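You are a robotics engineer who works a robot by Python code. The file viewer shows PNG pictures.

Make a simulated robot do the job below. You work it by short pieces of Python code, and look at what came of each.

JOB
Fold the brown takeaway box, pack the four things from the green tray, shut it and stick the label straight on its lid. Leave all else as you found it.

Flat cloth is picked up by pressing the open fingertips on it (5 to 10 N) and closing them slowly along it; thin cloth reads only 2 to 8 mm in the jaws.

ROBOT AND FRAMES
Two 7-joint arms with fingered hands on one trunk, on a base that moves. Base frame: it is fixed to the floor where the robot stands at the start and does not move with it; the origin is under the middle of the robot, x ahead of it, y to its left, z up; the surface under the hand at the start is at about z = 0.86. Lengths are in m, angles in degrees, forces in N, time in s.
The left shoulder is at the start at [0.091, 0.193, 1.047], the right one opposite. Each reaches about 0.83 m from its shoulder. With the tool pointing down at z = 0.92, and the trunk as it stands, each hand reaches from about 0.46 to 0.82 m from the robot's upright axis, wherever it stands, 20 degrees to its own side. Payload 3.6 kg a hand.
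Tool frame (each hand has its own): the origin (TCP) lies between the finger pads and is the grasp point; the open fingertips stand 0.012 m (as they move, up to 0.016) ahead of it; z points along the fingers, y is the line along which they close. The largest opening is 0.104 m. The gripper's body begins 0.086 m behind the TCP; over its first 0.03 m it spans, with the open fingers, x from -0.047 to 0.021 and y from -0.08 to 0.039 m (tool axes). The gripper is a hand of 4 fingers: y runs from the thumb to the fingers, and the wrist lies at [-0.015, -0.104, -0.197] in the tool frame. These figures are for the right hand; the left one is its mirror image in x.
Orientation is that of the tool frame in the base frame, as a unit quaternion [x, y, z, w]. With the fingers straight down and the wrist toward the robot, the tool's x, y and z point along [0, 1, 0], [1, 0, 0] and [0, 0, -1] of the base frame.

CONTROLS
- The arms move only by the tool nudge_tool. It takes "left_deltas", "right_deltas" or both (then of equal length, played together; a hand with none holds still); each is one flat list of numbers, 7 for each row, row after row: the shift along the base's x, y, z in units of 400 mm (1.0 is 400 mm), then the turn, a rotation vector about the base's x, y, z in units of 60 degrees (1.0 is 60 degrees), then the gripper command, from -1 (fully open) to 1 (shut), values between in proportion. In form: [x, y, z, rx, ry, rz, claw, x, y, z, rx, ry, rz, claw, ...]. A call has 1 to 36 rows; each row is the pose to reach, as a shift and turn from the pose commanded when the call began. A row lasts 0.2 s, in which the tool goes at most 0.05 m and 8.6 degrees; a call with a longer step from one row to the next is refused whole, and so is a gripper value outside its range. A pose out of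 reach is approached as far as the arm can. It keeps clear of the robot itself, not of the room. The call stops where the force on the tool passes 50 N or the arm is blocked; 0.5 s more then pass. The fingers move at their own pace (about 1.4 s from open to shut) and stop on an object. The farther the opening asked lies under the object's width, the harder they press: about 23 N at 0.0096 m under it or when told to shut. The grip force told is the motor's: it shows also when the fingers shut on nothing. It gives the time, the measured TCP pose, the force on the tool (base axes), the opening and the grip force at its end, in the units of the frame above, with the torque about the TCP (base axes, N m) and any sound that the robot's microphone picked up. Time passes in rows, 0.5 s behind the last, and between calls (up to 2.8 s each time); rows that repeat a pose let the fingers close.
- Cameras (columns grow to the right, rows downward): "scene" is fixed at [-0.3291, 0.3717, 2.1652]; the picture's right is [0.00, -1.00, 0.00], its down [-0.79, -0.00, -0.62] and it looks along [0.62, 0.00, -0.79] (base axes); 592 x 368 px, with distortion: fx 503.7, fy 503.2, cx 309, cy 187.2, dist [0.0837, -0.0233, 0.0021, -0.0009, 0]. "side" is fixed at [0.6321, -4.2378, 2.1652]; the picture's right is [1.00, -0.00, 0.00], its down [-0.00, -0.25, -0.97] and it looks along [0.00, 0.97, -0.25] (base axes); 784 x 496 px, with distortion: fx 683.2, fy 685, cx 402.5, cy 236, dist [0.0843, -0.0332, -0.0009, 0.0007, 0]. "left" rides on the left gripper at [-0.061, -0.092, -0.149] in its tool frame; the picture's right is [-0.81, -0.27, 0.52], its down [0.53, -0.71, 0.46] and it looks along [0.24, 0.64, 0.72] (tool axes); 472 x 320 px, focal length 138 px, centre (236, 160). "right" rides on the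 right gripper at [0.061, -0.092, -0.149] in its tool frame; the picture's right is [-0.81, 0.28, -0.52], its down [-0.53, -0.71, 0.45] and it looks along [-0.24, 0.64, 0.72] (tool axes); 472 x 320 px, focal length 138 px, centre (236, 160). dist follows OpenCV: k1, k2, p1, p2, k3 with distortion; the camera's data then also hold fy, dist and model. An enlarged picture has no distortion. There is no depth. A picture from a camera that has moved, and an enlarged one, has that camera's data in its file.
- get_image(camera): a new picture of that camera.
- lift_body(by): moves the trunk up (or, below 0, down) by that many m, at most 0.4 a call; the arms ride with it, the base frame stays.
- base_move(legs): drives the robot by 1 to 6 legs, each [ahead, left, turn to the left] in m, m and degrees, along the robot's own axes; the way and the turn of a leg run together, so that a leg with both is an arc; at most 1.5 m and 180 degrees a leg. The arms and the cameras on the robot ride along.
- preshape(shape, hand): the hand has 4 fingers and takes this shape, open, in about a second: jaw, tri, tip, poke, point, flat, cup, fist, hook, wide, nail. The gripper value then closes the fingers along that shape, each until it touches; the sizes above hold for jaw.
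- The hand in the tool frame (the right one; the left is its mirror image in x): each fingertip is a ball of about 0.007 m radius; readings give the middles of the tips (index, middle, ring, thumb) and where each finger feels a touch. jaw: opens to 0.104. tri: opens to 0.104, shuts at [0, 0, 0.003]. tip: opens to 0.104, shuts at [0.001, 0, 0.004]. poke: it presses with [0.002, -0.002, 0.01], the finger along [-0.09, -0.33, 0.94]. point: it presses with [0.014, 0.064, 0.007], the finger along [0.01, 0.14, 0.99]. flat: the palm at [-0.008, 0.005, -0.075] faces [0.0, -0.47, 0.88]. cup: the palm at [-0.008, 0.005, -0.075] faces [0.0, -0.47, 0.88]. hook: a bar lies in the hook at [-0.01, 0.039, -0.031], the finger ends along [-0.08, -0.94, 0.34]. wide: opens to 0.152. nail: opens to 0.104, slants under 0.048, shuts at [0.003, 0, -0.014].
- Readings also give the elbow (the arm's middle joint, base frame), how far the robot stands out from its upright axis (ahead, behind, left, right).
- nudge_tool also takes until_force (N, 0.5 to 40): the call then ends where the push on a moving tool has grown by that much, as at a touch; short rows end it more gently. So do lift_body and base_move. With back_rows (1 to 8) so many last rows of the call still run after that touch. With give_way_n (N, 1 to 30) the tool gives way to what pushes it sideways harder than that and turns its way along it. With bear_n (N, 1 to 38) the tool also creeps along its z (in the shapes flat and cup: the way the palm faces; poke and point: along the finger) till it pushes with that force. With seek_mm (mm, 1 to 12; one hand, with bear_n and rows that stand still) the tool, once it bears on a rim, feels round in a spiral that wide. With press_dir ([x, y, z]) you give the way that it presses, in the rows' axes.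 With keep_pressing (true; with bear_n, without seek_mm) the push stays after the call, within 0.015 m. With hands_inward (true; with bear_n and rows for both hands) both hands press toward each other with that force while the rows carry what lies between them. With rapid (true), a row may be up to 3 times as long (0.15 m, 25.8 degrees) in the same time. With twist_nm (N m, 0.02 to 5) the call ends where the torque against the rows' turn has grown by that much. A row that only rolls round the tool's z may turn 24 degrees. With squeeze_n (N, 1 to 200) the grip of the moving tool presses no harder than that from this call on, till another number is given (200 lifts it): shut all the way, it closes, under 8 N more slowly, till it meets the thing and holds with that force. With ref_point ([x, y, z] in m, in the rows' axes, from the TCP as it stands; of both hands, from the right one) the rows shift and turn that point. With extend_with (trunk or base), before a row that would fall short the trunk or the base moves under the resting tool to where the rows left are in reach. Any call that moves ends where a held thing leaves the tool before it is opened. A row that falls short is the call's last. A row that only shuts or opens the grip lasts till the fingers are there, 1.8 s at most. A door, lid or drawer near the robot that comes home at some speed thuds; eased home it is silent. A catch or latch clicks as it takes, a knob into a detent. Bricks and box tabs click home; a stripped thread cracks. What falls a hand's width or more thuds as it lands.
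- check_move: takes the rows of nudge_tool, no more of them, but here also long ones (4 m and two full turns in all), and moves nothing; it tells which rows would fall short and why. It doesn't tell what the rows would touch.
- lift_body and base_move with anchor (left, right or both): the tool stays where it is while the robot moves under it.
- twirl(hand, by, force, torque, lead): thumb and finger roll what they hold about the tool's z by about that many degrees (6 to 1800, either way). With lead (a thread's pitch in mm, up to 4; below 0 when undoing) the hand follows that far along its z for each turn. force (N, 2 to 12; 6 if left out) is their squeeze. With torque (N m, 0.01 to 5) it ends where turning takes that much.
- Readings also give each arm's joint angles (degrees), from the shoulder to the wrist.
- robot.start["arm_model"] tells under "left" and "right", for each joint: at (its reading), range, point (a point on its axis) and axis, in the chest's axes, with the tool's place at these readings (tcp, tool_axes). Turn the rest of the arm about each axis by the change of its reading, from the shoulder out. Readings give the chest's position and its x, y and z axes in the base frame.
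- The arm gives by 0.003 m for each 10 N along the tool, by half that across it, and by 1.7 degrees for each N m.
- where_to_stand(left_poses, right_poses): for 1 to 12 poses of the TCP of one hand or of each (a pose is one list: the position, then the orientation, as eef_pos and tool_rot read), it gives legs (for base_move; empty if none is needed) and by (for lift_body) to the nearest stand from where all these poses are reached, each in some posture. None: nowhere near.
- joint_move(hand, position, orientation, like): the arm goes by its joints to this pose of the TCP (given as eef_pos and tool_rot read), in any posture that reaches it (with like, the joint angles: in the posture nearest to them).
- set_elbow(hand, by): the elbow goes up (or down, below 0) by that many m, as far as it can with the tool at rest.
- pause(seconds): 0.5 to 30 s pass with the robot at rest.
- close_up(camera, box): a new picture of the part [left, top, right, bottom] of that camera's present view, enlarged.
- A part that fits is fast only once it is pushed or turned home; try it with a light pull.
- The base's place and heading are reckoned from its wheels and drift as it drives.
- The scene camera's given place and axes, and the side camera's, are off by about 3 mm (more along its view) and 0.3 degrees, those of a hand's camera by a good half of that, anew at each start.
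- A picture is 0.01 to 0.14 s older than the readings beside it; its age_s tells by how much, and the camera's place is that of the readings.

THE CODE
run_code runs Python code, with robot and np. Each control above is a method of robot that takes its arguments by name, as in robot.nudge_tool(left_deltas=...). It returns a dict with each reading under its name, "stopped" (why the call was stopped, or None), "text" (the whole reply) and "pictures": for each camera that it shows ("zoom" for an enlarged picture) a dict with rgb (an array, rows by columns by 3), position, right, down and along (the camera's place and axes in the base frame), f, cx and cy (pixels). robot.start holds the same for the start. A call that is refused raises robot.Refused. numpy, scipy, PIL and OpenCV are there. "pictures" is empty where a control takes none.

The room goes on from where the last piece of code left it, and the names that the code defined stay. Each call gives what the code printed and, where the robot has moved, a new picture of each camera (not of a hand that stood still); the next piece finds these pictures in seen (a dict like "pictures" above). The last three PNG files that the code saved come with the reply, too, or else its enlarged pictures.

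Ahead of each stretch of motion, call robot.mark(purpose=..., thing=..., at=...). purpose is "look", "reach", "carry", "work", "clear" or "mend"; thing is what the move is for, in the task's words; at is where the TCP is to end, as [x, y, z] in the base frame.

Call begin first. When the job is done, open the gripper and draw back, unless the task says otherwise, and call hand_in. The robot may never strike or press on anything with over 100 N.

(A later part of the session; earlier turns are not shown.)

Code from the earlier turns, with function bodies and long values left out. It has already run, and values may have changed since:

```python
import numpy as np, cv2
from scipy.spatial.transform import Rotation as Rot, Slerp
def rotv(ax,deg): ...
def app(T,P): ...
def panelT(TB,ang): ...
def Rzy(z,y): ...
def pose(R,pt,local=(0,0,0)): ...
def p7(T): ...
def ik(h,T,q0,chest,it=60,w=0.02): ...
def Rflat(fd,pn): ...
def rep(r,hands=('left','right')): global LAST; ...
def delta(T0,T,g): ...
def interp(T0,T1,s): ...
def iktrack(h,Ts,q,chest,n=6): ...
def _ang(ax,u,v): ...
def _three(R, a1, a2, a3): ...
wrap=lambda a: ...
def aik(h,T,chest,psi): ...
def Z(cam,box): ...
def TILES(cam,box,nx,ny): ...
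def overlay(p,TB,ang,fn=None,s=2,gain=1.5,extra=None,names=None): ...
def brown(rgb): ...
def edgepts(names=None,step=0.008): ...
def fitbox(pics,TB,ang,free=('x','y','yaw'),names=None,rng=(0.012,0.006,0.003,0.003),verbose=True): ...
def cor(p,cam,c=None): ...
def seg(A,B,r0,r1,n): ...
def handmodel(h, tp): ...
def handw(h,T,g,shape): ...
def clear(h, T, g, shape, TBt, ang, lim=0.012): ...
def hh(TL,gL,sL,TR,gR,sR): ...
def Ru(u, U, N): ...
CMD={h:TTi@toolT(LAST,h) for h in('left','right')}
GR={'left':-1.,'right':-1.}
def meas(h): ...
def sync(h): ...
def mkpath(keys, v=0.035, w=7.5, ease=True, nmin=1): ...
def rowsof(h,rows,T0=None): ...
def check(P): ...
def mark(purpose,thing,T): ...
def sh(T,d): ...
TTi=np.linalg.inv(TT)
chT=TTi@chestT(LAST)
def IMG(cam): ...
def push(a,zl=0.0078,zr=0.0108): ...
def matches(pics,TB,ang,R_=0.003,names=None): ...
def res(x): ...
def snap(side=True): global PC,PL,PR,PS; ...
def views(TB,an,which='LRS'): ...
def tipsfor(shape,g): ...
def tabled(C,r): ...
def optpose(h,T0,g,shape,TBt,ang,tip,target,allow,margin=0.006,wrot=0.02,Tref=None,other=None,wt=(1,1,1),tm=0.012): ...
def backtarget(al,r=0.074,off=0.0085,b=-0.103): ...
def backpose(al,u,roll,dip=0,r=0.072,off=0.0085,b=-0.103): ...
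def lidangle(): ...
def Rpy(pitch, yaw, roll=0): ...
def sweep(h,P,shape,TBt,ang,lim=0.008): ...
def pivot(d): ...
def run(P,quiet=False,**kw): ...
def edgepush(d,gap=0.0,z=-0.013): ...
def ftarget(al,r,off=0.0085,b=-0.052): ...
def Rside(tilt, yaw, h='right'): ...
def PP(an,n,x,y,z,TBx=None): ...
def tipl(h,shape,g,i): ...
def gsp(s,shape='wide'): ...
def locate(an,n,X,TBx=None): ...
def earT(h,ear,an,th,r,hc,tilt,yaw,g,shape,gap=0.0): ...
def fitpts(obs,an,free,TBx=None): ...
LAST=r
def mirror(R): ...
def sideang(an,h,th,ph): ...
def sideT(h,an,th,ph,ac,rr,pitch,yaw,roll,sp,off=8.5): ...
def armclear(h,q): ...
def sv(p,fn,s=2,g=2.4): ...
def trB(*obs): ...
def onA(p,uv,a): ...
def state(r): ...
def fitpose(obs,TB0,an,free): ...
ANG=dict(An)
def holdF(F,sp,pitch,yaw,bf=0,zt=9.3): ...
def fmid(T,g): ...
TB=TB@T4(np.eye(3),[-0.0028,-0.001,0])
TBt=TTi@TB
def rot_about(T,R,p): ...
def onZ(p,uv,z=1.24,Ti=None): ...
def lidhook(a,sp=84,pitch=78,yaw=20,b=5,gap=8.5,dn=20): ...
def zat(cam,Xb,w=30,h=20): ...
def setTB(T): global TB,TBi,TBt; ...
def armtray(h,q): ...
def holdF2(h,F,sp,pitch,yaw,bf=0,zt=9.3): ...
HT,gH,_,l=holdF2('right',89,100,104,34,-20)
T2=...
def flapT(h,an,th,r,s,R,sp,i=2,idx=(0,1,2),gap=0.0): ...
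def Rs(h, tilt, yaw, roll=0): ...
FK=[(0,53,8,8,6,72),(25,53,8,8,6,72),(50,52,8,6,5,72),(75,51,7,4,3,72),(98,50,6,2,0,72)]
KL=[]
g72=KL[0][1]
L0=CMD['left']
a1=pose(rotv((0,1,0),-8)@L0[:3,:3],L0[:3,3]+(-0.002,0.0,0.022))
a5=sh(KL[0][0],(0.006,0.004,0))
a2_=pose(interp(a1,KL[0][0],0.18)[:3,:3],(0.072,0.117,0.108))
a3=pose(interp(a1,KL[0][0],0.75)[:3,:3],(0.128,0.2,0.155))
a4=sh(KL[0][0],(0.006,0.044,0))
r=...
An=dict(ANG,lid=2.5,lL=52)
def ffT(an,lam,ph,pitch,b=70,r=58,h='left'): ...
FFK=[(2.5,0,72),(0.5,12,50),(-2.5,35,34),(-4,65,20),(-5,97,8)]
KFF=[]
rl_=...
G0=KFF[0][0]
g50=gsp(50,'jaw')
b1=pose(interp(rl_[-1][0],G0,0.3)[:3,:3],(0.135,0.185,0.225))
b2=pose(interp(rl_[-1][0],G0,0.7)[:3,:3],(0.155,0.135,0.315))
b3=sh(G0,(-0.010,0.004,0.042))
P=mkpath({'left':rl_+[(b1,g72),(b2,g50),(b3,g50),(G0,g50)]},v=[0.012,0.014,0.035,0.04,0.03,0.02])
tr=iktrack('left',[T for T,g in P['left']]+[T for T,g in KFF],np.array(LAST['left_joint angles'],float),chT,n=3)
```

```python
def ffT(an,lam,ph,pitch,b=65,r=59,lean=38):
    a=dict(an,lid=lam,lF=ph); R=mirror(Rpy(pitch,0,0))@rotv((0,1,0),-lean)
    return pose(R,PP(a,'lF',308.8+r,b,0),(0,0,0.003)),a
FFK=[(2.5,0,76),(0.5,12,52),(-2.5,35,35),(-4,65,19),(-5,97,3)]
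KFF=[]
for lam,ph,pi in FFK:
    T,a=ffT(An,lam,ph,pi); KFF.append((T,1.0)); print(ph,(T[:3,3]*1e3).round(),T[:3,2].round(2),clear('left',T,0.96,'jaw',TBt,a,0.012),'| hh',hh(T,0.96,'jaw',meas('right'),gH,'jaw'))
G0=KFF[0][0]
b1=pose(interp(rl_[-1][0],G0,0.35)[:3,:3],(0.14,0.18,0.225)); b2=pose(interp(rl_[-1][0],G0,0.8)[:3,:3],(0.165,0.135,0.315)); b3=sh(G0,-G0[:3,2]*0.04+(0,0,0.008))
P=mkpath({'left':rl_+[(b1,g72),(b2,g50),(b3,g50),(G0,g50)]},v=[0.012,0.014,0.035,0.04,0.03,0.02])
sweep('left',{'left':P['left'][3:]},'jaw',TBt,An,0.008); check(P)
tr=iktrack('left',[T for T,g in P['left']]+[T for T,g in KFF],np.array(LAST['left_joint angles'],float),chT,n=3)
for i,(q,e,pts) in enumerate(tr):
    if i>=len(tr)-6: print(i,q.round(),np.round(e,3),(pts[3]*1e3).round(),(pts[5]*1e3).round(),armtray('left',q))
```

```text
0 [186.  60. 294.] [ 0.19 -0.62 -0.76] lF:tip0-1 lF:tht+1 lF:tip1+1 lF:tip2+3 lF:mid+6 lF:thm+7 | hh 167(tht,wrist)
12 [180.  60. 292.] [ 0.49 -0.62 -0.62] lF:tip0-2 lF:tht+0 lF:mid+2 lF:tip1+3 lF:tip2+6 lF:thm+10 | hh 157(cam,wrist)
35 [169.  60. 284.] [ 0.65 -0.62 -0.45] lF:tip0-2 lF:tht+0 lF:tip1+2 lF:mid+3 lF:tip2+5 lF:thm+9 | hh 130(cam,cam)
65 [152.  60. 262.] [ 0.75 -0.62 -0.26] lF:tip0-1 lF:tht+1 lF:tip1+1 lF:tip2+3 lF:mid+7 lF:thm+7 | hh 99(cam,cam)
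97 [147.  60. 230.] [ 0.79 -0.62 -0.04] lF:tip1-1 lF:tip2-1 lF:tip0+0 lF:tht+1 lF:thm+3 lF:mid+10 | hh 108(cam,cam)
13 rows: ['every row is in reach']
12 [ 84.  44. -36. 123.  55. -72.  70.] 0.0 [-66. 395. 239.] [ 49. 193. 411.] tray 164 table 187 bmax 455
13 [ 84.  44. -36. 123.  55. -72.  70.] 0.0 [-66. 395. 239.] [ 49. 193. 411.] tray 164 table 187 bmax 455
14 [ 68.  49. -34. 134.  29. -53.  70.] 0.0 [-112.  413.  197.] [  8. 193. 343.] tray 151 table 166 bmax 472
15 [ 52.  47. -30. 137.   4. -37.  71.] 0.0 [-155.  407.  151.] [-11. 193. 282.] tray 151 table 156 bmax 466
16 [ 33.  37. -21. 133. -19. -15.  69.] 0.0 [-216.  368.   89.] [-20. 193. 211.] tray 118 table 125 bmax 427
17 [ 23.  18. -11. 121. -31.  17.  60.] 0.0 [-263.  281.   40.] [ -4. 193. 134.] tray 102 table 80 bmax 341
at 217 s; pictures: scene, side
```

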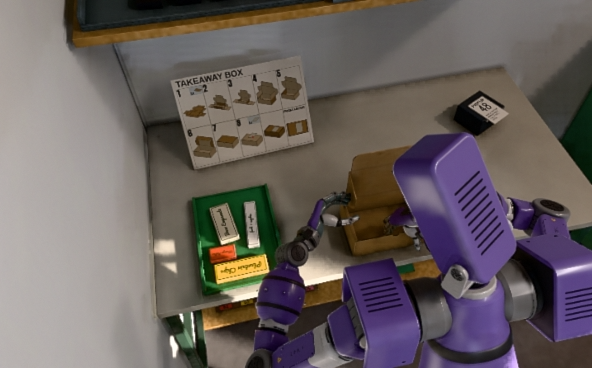

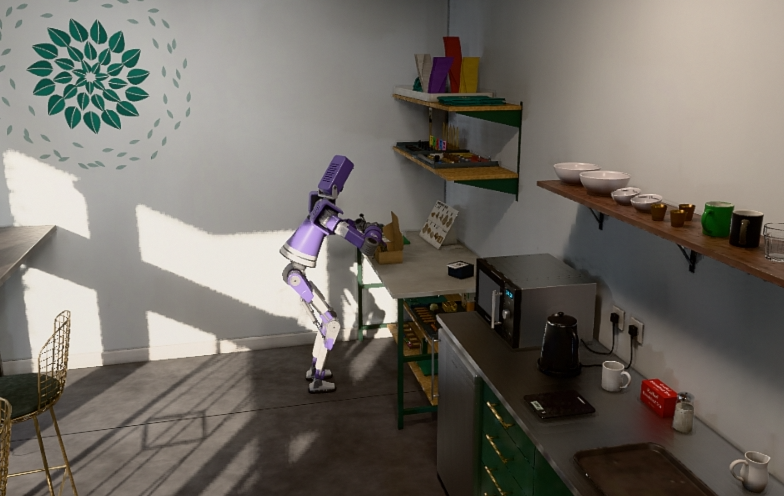

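```python
mark('reach',"the lid's front flap",G0)
r=run(P); print(r['right_wrist_force'])
snap(); T2,a2=fitbox([PL,PR,PS,PC],TB,An,free=('x','y','yaw','lid','lL','lR','lF'),rng=(0.010,0.005,0.003))
print((TTi@T2)[:3,3]*1e3,np.degrees(Rot.from_matrix((TTi@T2)[:3,:3]).as_rotvec()),{k:round(float(v),1) for k,v in a2.items()})
views(T2,a2,'LS')
```

```text
t 220.7 stopped: None
left T-pos [186.8  60.2 293. ] F [ 0.2  0.3 -0.7] w 0.0337 gf 0.2 q [82.1, 43.2, -34.1, 122.4, 55.0, -72.8, 68.8] elb [-66. 390. 230.]
  | right_touch: [-, [-0.0079, 0.0506, 0.0119], -, -]
  | left joints allow a turn about the tool's z of: [210.0, -120.0]
  err left [ 0.9  0.4 -0.9] [-0.5  0.3 -0. ]
[-4.6, -3.6, 22.7]
n 957 med 1.87 {'x': np.float64(0.23), 'y': np.float64(0.38), 'yaw': np.float64(-0.05), 'lid': np.float64(0.27), 'lL': np.float64(-7.18), 'lR': np.float64(2.3), 'lF': np.float64(0.27)} {np.str_('lR'): 46, np.str_('oL'): 71, np.str_('B'): 52, np.str_('BR'): 33, np.str_('sL'): 41, np.str_('lid'): 44, np.str_('FL'): 21, np.str_('base'): 131, np.str_('lF'): 81, np.str_('lL'): 67, np.str_('sR'): 29, np.str_('F'): 99, np.str_('iL'): 46, np.str_('FR'): 35, np.str_('iR'): 51, np.str_('oR'): 77, np.str_('BL'): 33}
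[118.8273  -6.5305   1.    ] [ 0.      0.     -0.1176] {'B': 90.0, 'BL': 90.0, 'BR': 90.0, 'F': 91.5, 'FL': 90.0, 'FR': 90.0, 'lid': 2.8, 'oR': 90.0, 'sR': 90.0, 'iR': 90.0, 'lL': 44.8, 'lR': 1.3, 'lF': 0.3, 'oL': 90.0, 'sL': 90.0, 'iL': 90.0}
at 221 s; pictures: scene, left, side, a.png, b.png
```

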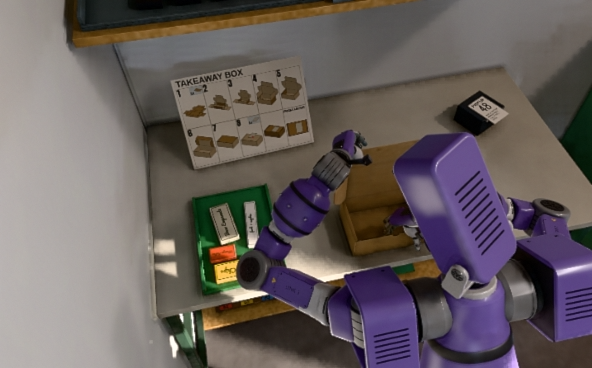

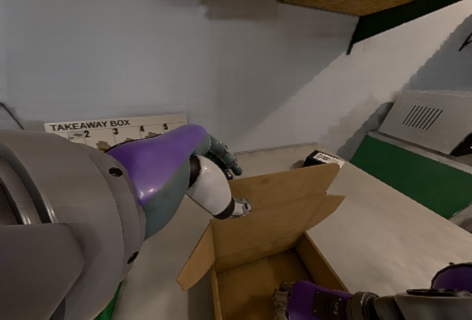

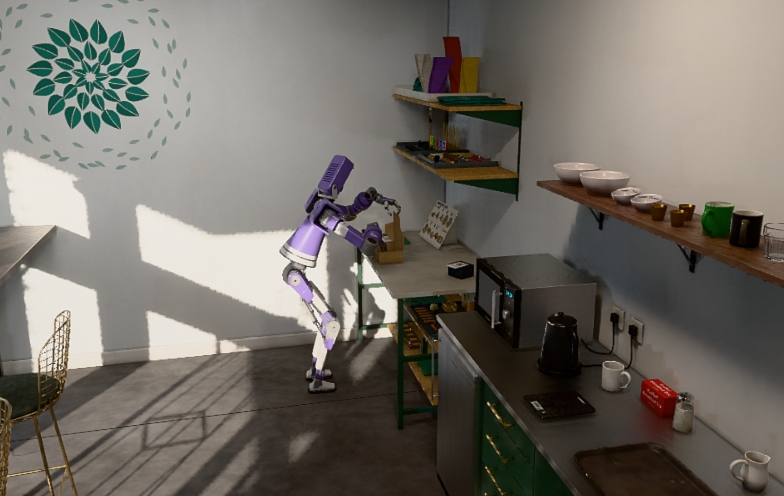

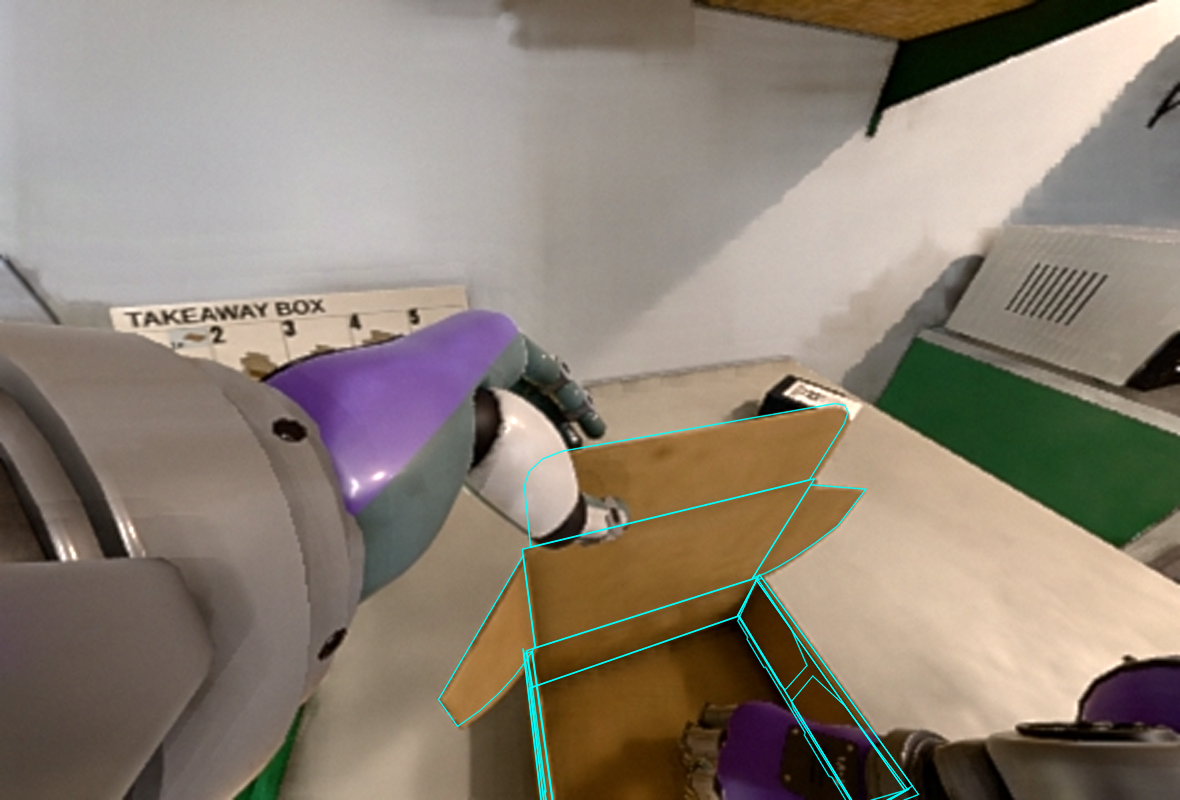

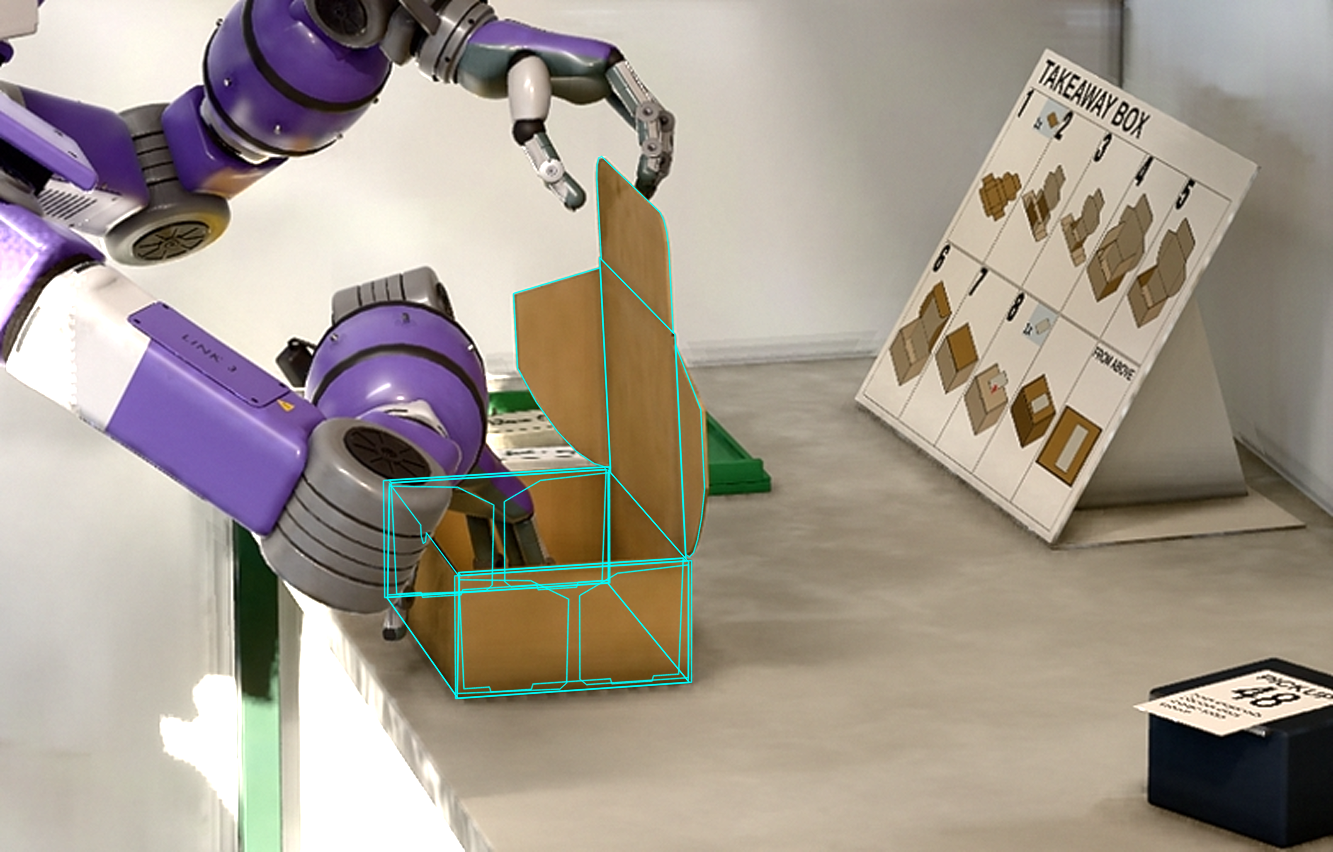

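```python
setTB(T2); ANG.update(lid=2.8,lL=45,lR=1,lF=0); An=dict(ANG)
FFK=[(0.5,12,52),(-3,35,35),(-6,65,21),(-9,98,8)]
KFF=[(ffT(An,lam,ph,pi)[0],1.0) for lam,ph,pi in FFK]
P=mkpath({'left':[(CMD['left'],1.0)]+KFF},v=0.012,w=5.5); GRs=GR['left']
Pg={'left':[(CMD['left'],1.0)]}
GR['left']=1.0; P=mkpath({'left':KFF},v=0.012,w=5.5); GR['left']=GRs
P={'left':Pg['left']+P['left']}
rr=robot.check_move(**{h+'_deltas':rowsof(h,P[h]) for h in P}); print(len(P['left']),rr['text'][:300])
if 'every row' in rr['text']:
    mark('work',"fold the lid's front flap",KFF[-1][0])
    r=run(P); print(r['left_fingertips'],r['left_ft_torque'],r['right_wrist_force'])
    snap(); views(TB,dict(ANG,lid=-9,lF=98),'LS')
```

```text
15 every row is in reach
left fingertips at the last pose, as now bent (base frame): [[0.551, 0.221, 1.118], [0.557, 0.237, 1.115], [0.561, 0.254, 1.115], [0.545, 0.225, 1.067]]
t 225.5 stopped: None
left T-pos [156.1  59.2 235.5] F [-1.4 -1.1  8.2] w 0.0001 gf 23.2 q [26.4, 24.1, -14.7, 122.5, -20.3, 9.0, 54.8] elb [-248.  312.   53.]
  | left_touch: [[-0.006, -0.0016, 0.0045], [0.0123, -0.0002, 0.0042], [0.0283, 0.0002, 0.0007], [-0.0002, -0.0035, 0.0012]]
  | right_touch: [-, [-0.0079, 0.0521, 0.0115], -, -]
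  | left joints allow a turn about the tool's z of: [240.0, -50.0]
  err left [-2.1 -1.   3.2] [ 0.5 -0.9 -0.2]
[[-0.0065, 0.0021, 0.0042], [0.0122, 0.0036, 0.0042], [0.0284, 0.0047, 0.0017], [0.0001, -0.0085, 0.0022]] [0.27, -0.18, 0.1] [-3.6, -3.4, 22.4]
at 226 s; pictures: scene, left, side, a.png, b.png
```

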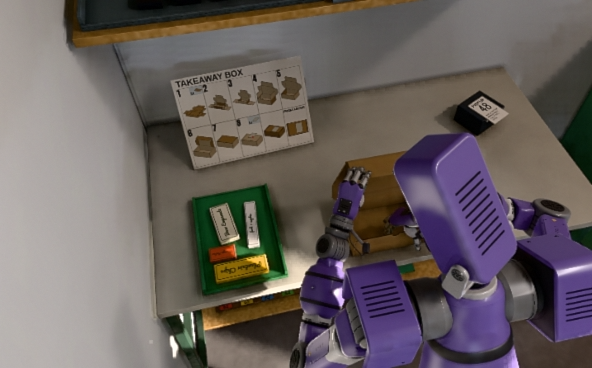

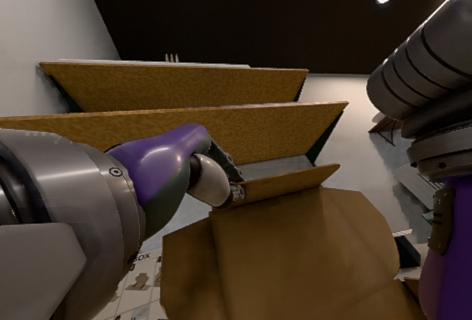

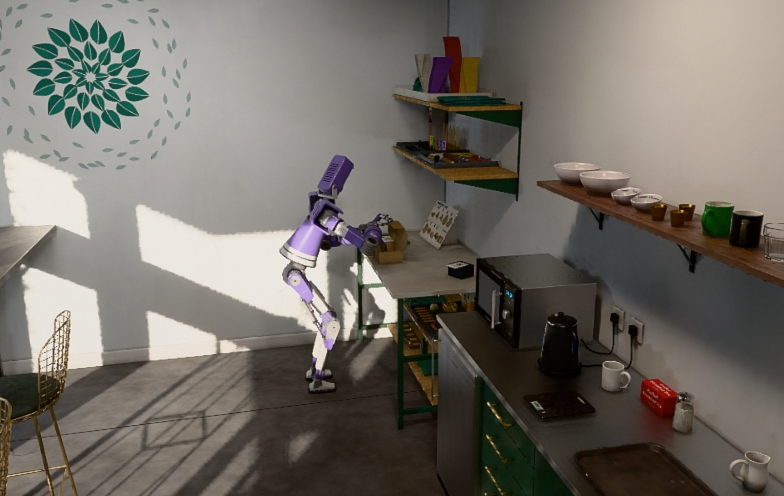

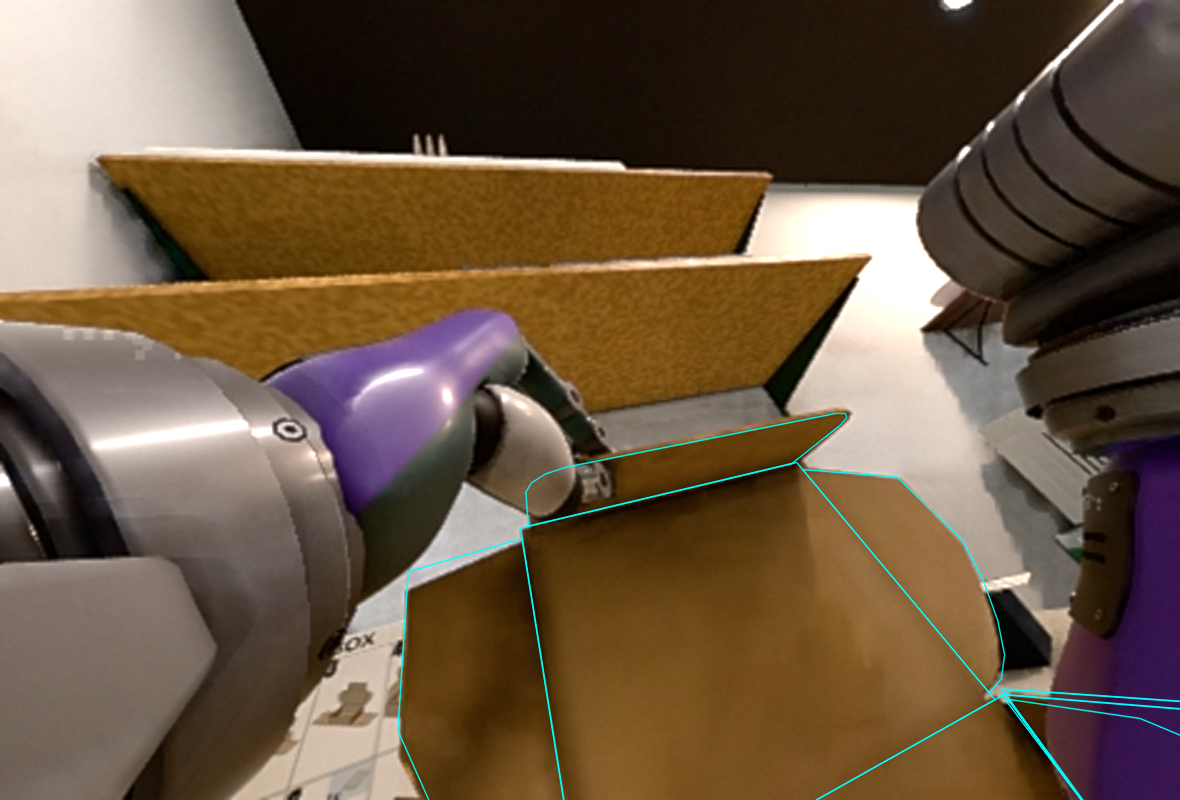

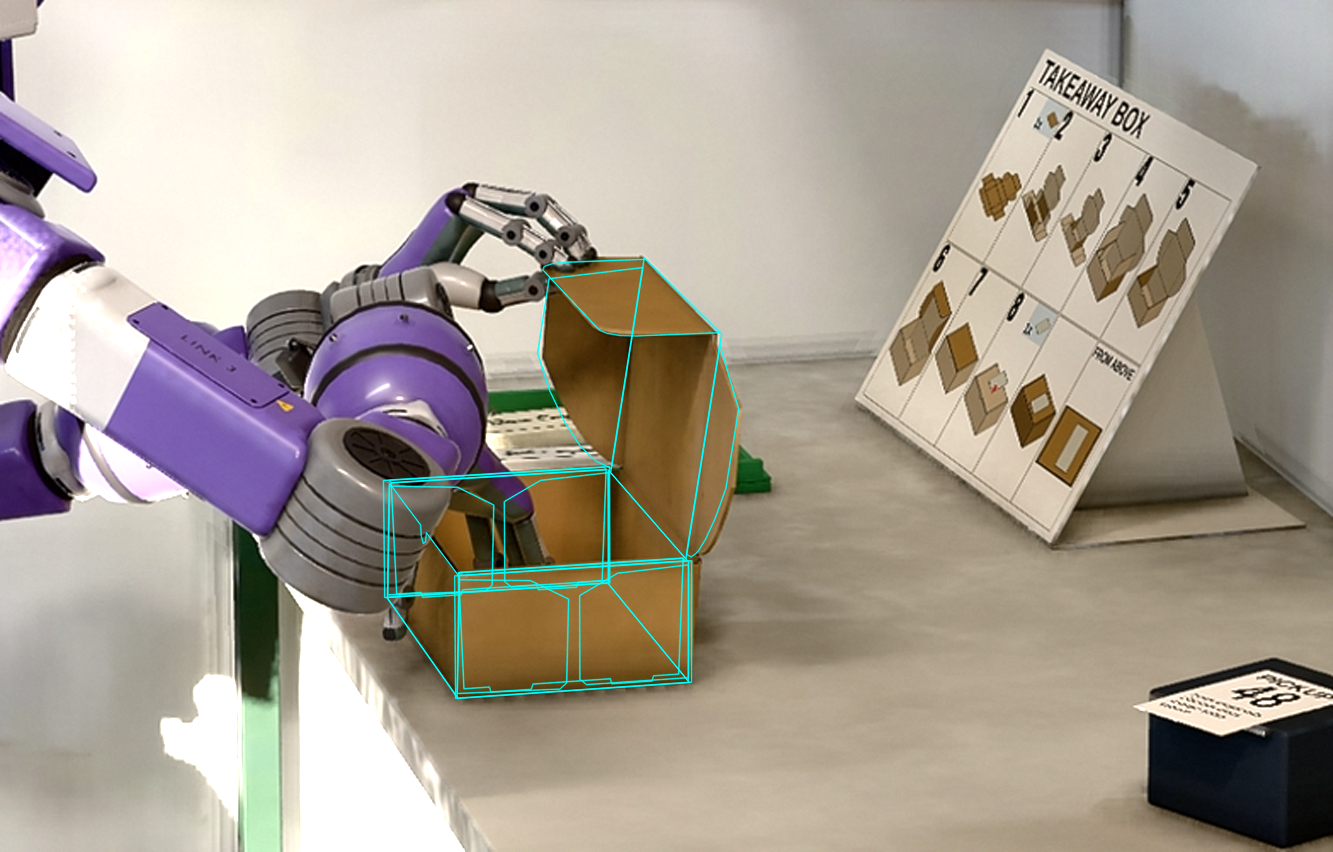

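```python
pb=Z('side',[372,222,408,268]); pr=Z('right',[170,20,320,130])
T2,a2=fitbox([PL,PR,PS,PC,pb,pr],TB,dict(ANG,B=85,lid=-2,lF=97,lL=48),free=('B','lid','lL','lR','lF'),rng=(0.006,0.004,0.003),names=['B','lid','lL','lR','lF'])
print({k:round(float(v),1) for k,v in a2.items()})
overlay(pb,T2,a2,'a.png',s=1.7); sv(pr,'b.png',2,1.6); overlay(pr,T2,a2,'c.png',s=2,gain=1.6)
```

```text
n 403 med 0.44 {'B': np.float64(-1.54), 'lid': np.float64(4.15), 'lL': np.float64(-3.49), 'lR': np.float64(-2.07), 'lF': np.float64(-2.78)} {np.str_('lR'): 70, np.str_('B'): 37, np.str_('lid'): 93, np.str_('lF'): 106, np.str_('lL'): 97}
{'B': 83.5, 'BL': 90.0, 'BR': 90.0, 'F': 91.5, 'FL': 90.0, 'FR': 90.0, 'lid': 2.1, 'oR': 90.0, 'sR': 90.0, 'iR': 90.0, 'lL': 44.5, 'lR': -1.1, 'lF': 94.2, 'oL': 90.0, 'sL': 90.0, 'iL': 90.0}
at 226 s; pictures: a.png, b.png, c.png
```

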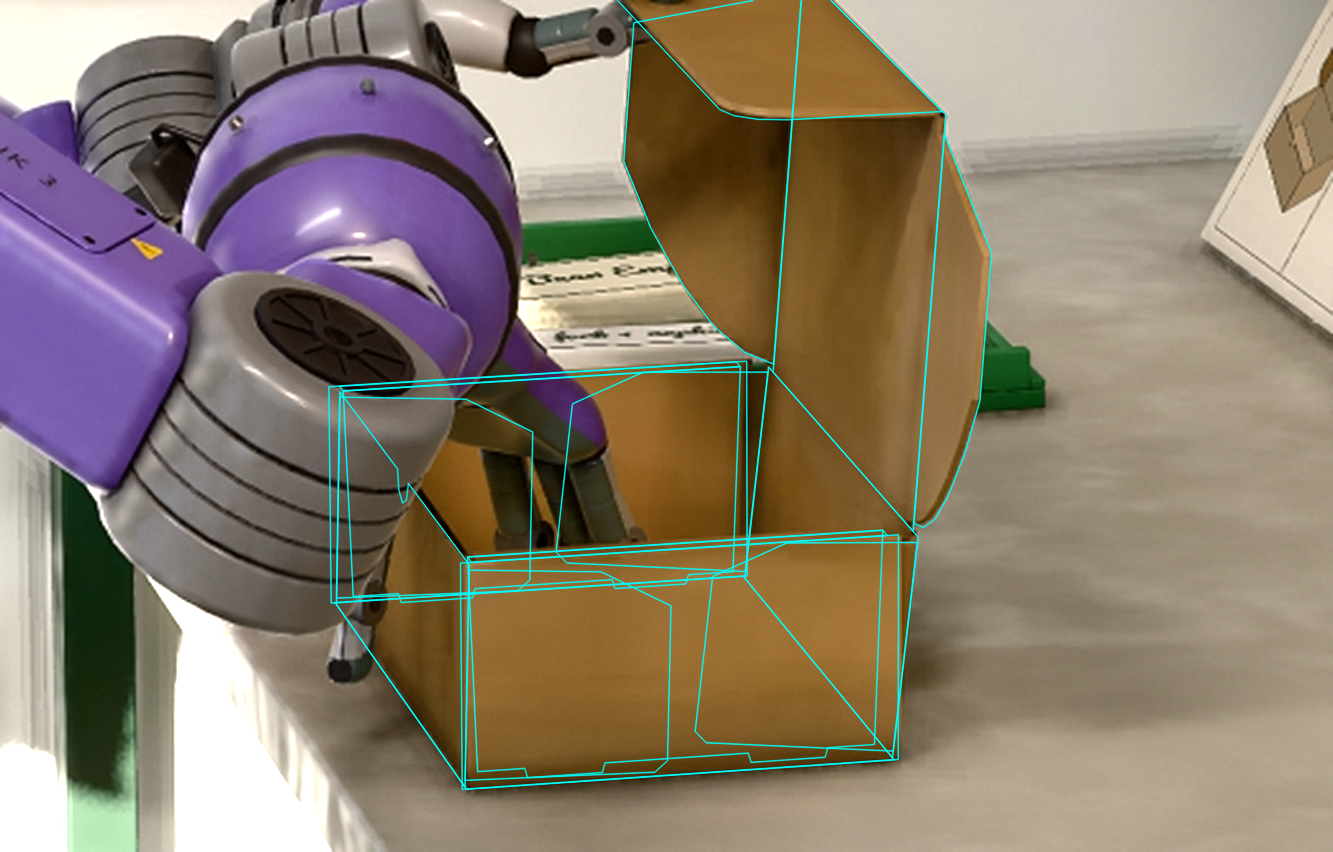

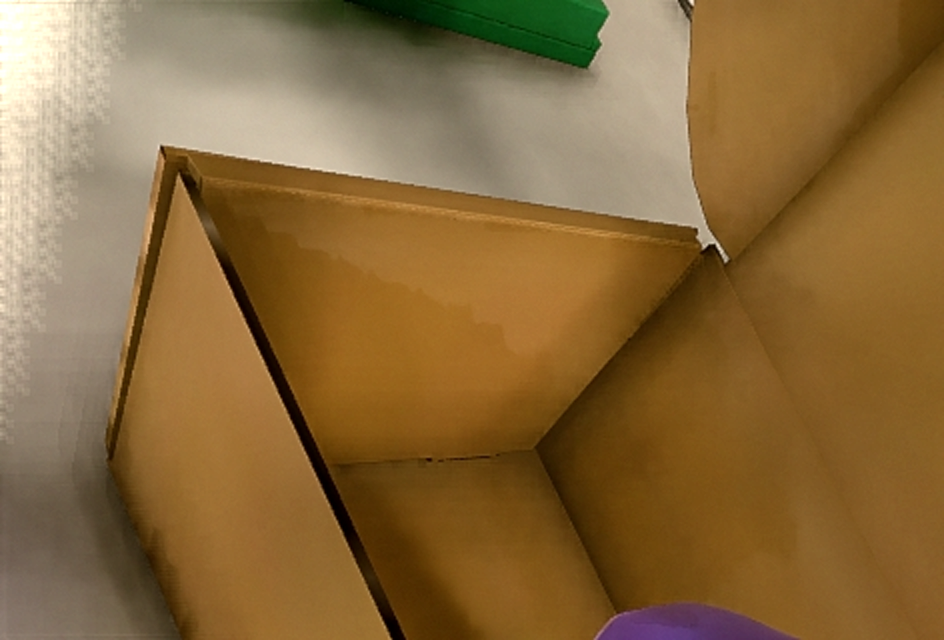

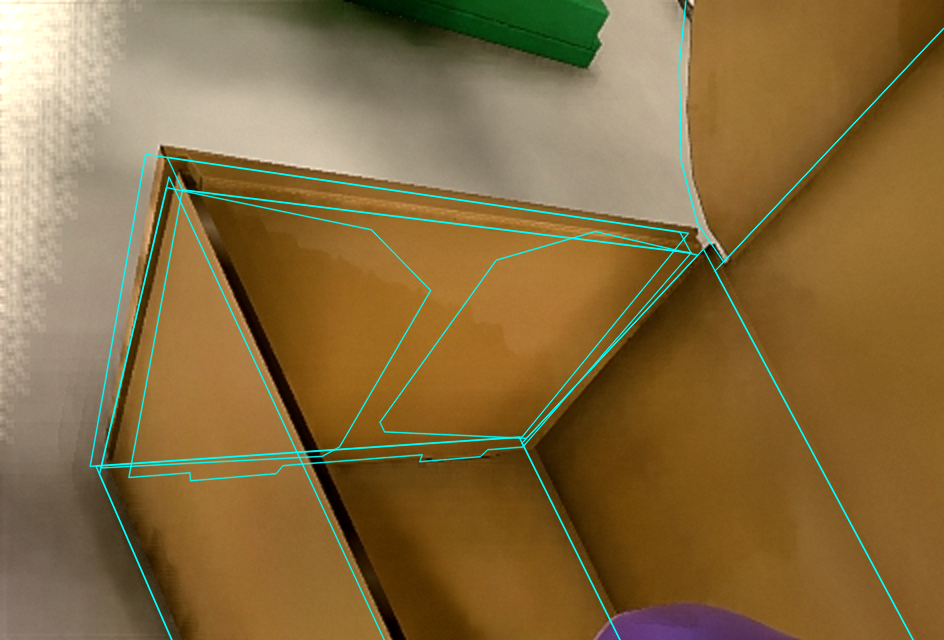

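```python
K=[(ffT(An,lam,ph,pi)[0],1.0) for lam,ph,pi in [(-2,76,22),(6,50,35)]]
E=K[-1][0]; g60=gsp(60,'jaw')
K+=[(sh(E,(0.002,0.002,0.001)),g60),(pose(rotv((0,1,0),12)@E[:3,:3],E[:3,3]+(-0.05,0.02,0.012)),g60)]
P=mkpath({'left':K},v=[0.012,0.012,0.02,0.03],w=5.5)
sweep('left',{'left':P['left'][-4:]},'jaw',TBt,dict(An,lid=3,lF=45),0.006)
rr=robot.check_move(**{h+'_deltas':rowsof(h,P[h]) for h in P}); print(len(P['left']),rr['text'][:100])
if 'every row' in rr['text']:
    mark('clear',"the lid's front flap",K[-1][0])
    r=run(P); print(r['right_wrist_force'])
    snap(); pb=Z('side',[372,215,408,268])
    T2,a2=fitbox([PL,PR,PS,PC,pb],TB,dict(ANG,B=89,lid=3,lF=47),free=('x','y','yaw','B','lid','lL','lR','lF'),rng=(0.010,0.005,0.003))
    print((TTi@T2)[:3,3]*1e3,np.degrees(Rot.from_matrix((TTi@T2)[:3,:3]).as_rotvec()),{k:round(float(v),1) for k,v in a2.items()})
    views(T2,a2,'LR'); overlay(pb,T2,a2,'c.png',s=1.7)
```

```text
row 1 lF:tip0+5
  row 2 lF:tip2+0 lF:tip1+1
12 left hand would fall short: row 10, 11, 12 (row 10: joint 4 at its end (1 is at the shoulder); short
at 226 s; pictures: scene, side
```

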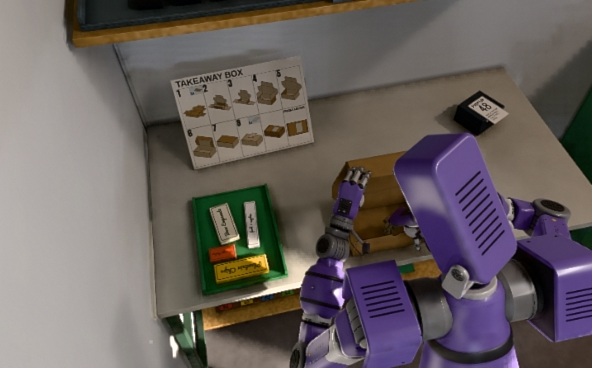

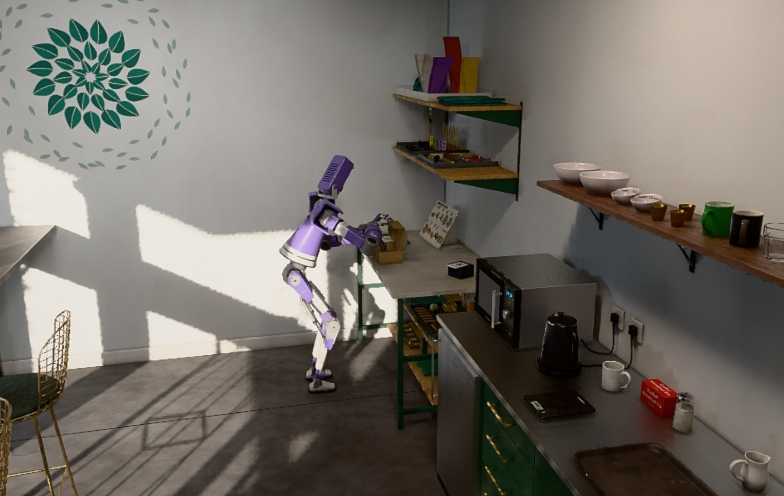

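```python
HL,gHl,_,l=holdF2('left',88,100,104,34,10)
W=pose(interp(E,HL,0.3)[:3,:3],E[:3,3]+(-0.045,0.045,0.0))
K=K[:3]+[(pose(interp(E,HL,0.08)[:3,:3],E[:3,3]+(-0.018,0.022,0.008)),g60),(W,gsp(70,'jaw'))]
P=mkpath({'left':K},v=[0.012,0.012,0.02,0.025,0.03],w=6)
sweep('left',{'left':P['left'][-6:]},'jaw',TBt,dict(An,lid=3,lF=45),0.006)
tr=iktrack('left',[T for T,g in P['left']],np.array(LAST['left_joint angles'],float),chT,n=2); print([int(q[3]) for q,e,p in tr],(tr[-1][2][5]*1e3).round(),(W[:3,3]*1e3).round())
rr=robot.check_move(**{h+'_deltas':rowsof(h,P[h]) for h in P}); print(len(P['left']),rr['text'][:200])
```

```text
row 2 lF:tip1+0 lF:tip0+5 lF:tip2+5
  row 3 lF:tip1+5
[125, 131, 135, 140, 143, 143, 143, 143, 143, 143, 143, 143, 143] [-45. 259. 350.] [ 84. 105. 266.]
13 left hand would fall short: row 9, 10, 11, 12, 13 (row 9: joint 4 at its end (1 is at the shoulder); short by 0.007 m and 1.0 degrees; the last pose is in reach with the trunk moved by 0.1 m; with ext
at 226 s; pictures: scene, side
```

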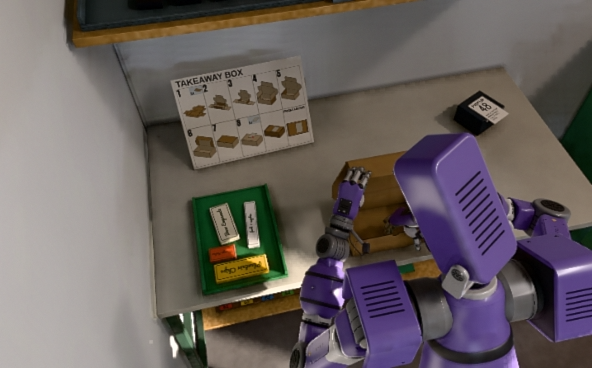

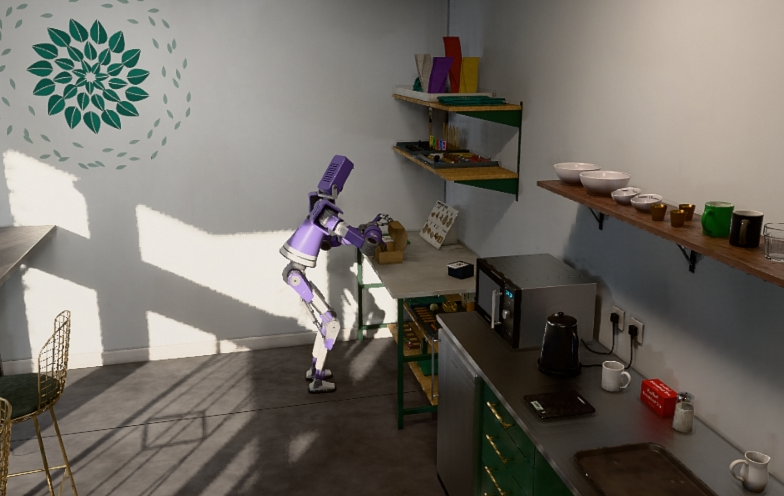

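```python
SHL=np.array([-.282,.191,.340]); 
def wd(T,h='left'): return np.linalg.norm(app(T,np.array([.015 if h=='left' else -.015,-.104,-.197]))-SHL*([1,1,1] if h=='left' else [1,-1,1]))*1e3
Af=dict(An,lid=3,lF=45)
K0=[(ffT(An,lam,ph,pi,lean=ln)[0],1.0) for lam,ph,pi,ln in [(-2,76,23,40),(6,50,40,44)]]; E=K0[-1][0]
for yw,pt in [(-12,20),(-20,20),(-15,30),(-25,30)]:
    W=pose(rotv((0,0,1),yw)@rotv((0,1,0),pt)@E[:3,:3],E[:3,3]+(-0.045,0.03,0.0))
    K=K0+[(sh(E,(0.002,0.002,0.001)),g60),(pose(interp(E,W,0.45)[:3,:3],E[:3,3]+(-0.022,0.014,0.010)),g60),(W,gsp(70,'jaw'))]
    P=mkpath({'left':K},v=[0.012,0.012,0.02,0.025,0.03],w=6)
    print(yw,pt,[int(wd(T)) for T,g in P['left']],[clear('left',T,g,'jaw',TBt,Af,0.005) for T,g in P['left'][-7:]], np.degrees(Rot.from_matrix(W[:3,:3]@HL[:3,:3].T).magnitude()).round())
```

```text
-12 20 [327, 305, 287, 271, 259, 254, 254, 255, 255, 253, 246, 247, 252, 256] ['lF:tip0+0 lF:tip1+0 lF:tip2+0', '', '', 'lF:tip1+1 lF:tip2+1 lF:tip0+4', 'lF:tip2-8 lF:tip1-7', 'lF:tip1+0 lF:tip2+0 lF:mid+4', 'lF:mid+3 lF:tip1+3'] 63.0
-20 20 [327, 306, 288, 271, 259, 254, 254, 255, 255, 255, 254, 259, 267, 279, 286] ['', '', 'lF:tip0+5 lF:tip1+5', 'lF:tip1-3 lF:tip2-2 lF:tip0+5', 'lF:tip2-6 lF:tip1-5 lF:mid+3', 'lF:tip2-3 lF:mid-1 lF:tip1-1', 'lF:mid-1 lF:tip2+1 lF:tip1+2'] 61.0
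-15 30 [327, 306, 288, 272, 259, 254, 254, 255, 255, 255, 250, 250, 255, 263, 273, 278] ['', '', 'lF:tip1-1 lF:tip2-1 lF:tip0+3', 'lF:tip1-8 lF:tip2-7 lF:tip0+2 lF:mid+3', 'lF:tip1-6 lF:tip2-5 lF:mid-1 lF:tip0+4', 'lF:mid-4 lF:tip1-1 lF:tip2+3', 'lF:mid-3 lF:tip1+4'] 57.0
-25 30 [327, 306, 288, 272, 259, 254, 254, 255, 255, 255, 255, 260, 269, 279, 292, 306, 314] ['', 'lF:tip1+2 lF:tip2+2 lF:tip0+3', 'lF:tip1-5 lF:tip2-4 lF:tip0+2', 'lF:tip2-6 lF:tip1-5 lF:mid+1 lF:tip0+4', 'lF:tip1-6 lF:tip2-6 lF:mid-5', 'lF:mid-7 lF:tip1+0 lF:tip2+1', 'lF:mid-5 lF:tip1+4'] 55.0
at 226 s; pictures: none, as the robot has not moved
```

```python
W=pose(rotv((0,0,1),-8)@rotv((0,1,0),10)@E[:3,:3],E[:3,3]+(-0.02,0.078,0.006))
K=K0+[(sh(E,(0.002,0.003,0.002)),g60),(pose(interp(E,W,0.3)[:3,:3],E[:3,3]+(-0.003,0.04,0.010)),g60),(W,gsp(70,'jaw'))]
P=mkpath({'left':K},v=[0.012,0.012,0.02,0.025,0.03],w=6)
print([int(wd(T)) for T,g in P['left']],[clear('left',T,g,'jaw',TBt,Af,0.005) for T,g in P['left'][-7:]])
rr=robot.check_move(**{h+'_deltas':rowsof(h,P[h]) for h in P}); print(len(P['left']),rr['text'][:100])
if 'every row' in rr['text']:
    mark('clear',"the lid's front flap",K[-1][0])
    r=run(P); print(r['right_wrist_force'])
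    snap(); pb=Z('side',[372,215,408,268])
    T2,a2=fitbox([PL,PR,PS,PC,pb],TB,dict(ANG,B=89,lid=3,lF=47),free=('x','y','yaw','B','lid','lL','lR','lF'),rng=(0.010,0.005,0.003))
    print((TTi@T2)[:3,3]*1e3,np.degrees(Rot.from_matrix((TTi@T2)[:3,:3]).as_rotvec()),{k:round(float(v),1) for k,v in a2.items()})
    views(T2,a2,'LR'); overlay(pb,T2,a2,'c.png',s=1.7)
```

```text
[327, 305, 287, 270, 258, 254, 254, 255, 255, 256, 261, 270, 277] ['lF:tip0-6 lF:tip1-6 lF:tip2-6 lF:mid-1', 'lF:tip0+1 lF:tip1+1 lF:tip2+1', '', '', '', '', '']
13 every row is in reach
left fingertips at the last pose, as now bent (base frame): [[0.482, 0.285, 1.
t 228.7 stopped: None
left T-pos [110.8 139.2 271.5] F [ 0.2 -0.5 -0.3] w 0.0538 gf 0.1 q [28.5, 83.4, -8.5, 135.8, 31.1, -6.6, 83.3] elb [-248.  498.  304.]
  | right_touch: [-, [-0.0078, 0.0502, 0.0106], -, -]
  | left joints allow a turn about the tool's z of: [290.0, -30.0]
  err left [ 1.2  0.7 -0.9] [-0.2  0.1 -0.2]
[-2.9, -3.7, 21.7]
n 1216 med 1.02 {'x': np.float64(0.96), 'y': np.float64(0.17), 'yaw': np.float64(-0.05), 'B': np.float64(-0.54), 'lid': np.float64(0.2), 'lL': np.float64(0.35), 'lR': np.float64(-1.6), 'lF': np.float64(-0.77)} {np.str_('lR'): 74, np.str_('oL'): 81, np.str_('B'): 55, np.str_('BR'): 39, np.str_('sL'): 43, np.str_('lid'): 92, np.str_('FL'): 21, np.str_('base'): 176, np.str_('lF'): 108, np.str_('lL'): 86, np.str_('sR'): 35, np.str_('F'): 128, np.str_('iL'): 53, np.str_('FR'): 37, np.str_('iR'): 49, np.str_('oR'): 94, np.str_('BL'): 45}
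[119.7855  -6.3585   1.    ] [ 0.      0.     -0.1685] {'B': 88.5, 'BL': 90.0, 'BR': 90.0, 'F': 91.5, 'FL': 90.0, 'FR': 90.0, 'lid': 3.2, 'oR': 90.0, 'sR': 90.0, 'iR': 90.0, 'lL': 45.4, 'lR': -0.6, 'lF': 46.2, 'oL': 90.0, 'sL': 90.0, 'iL': 90.0}
at 229 s; pictures: scene, left, side, a.png, b.png, c.png
```

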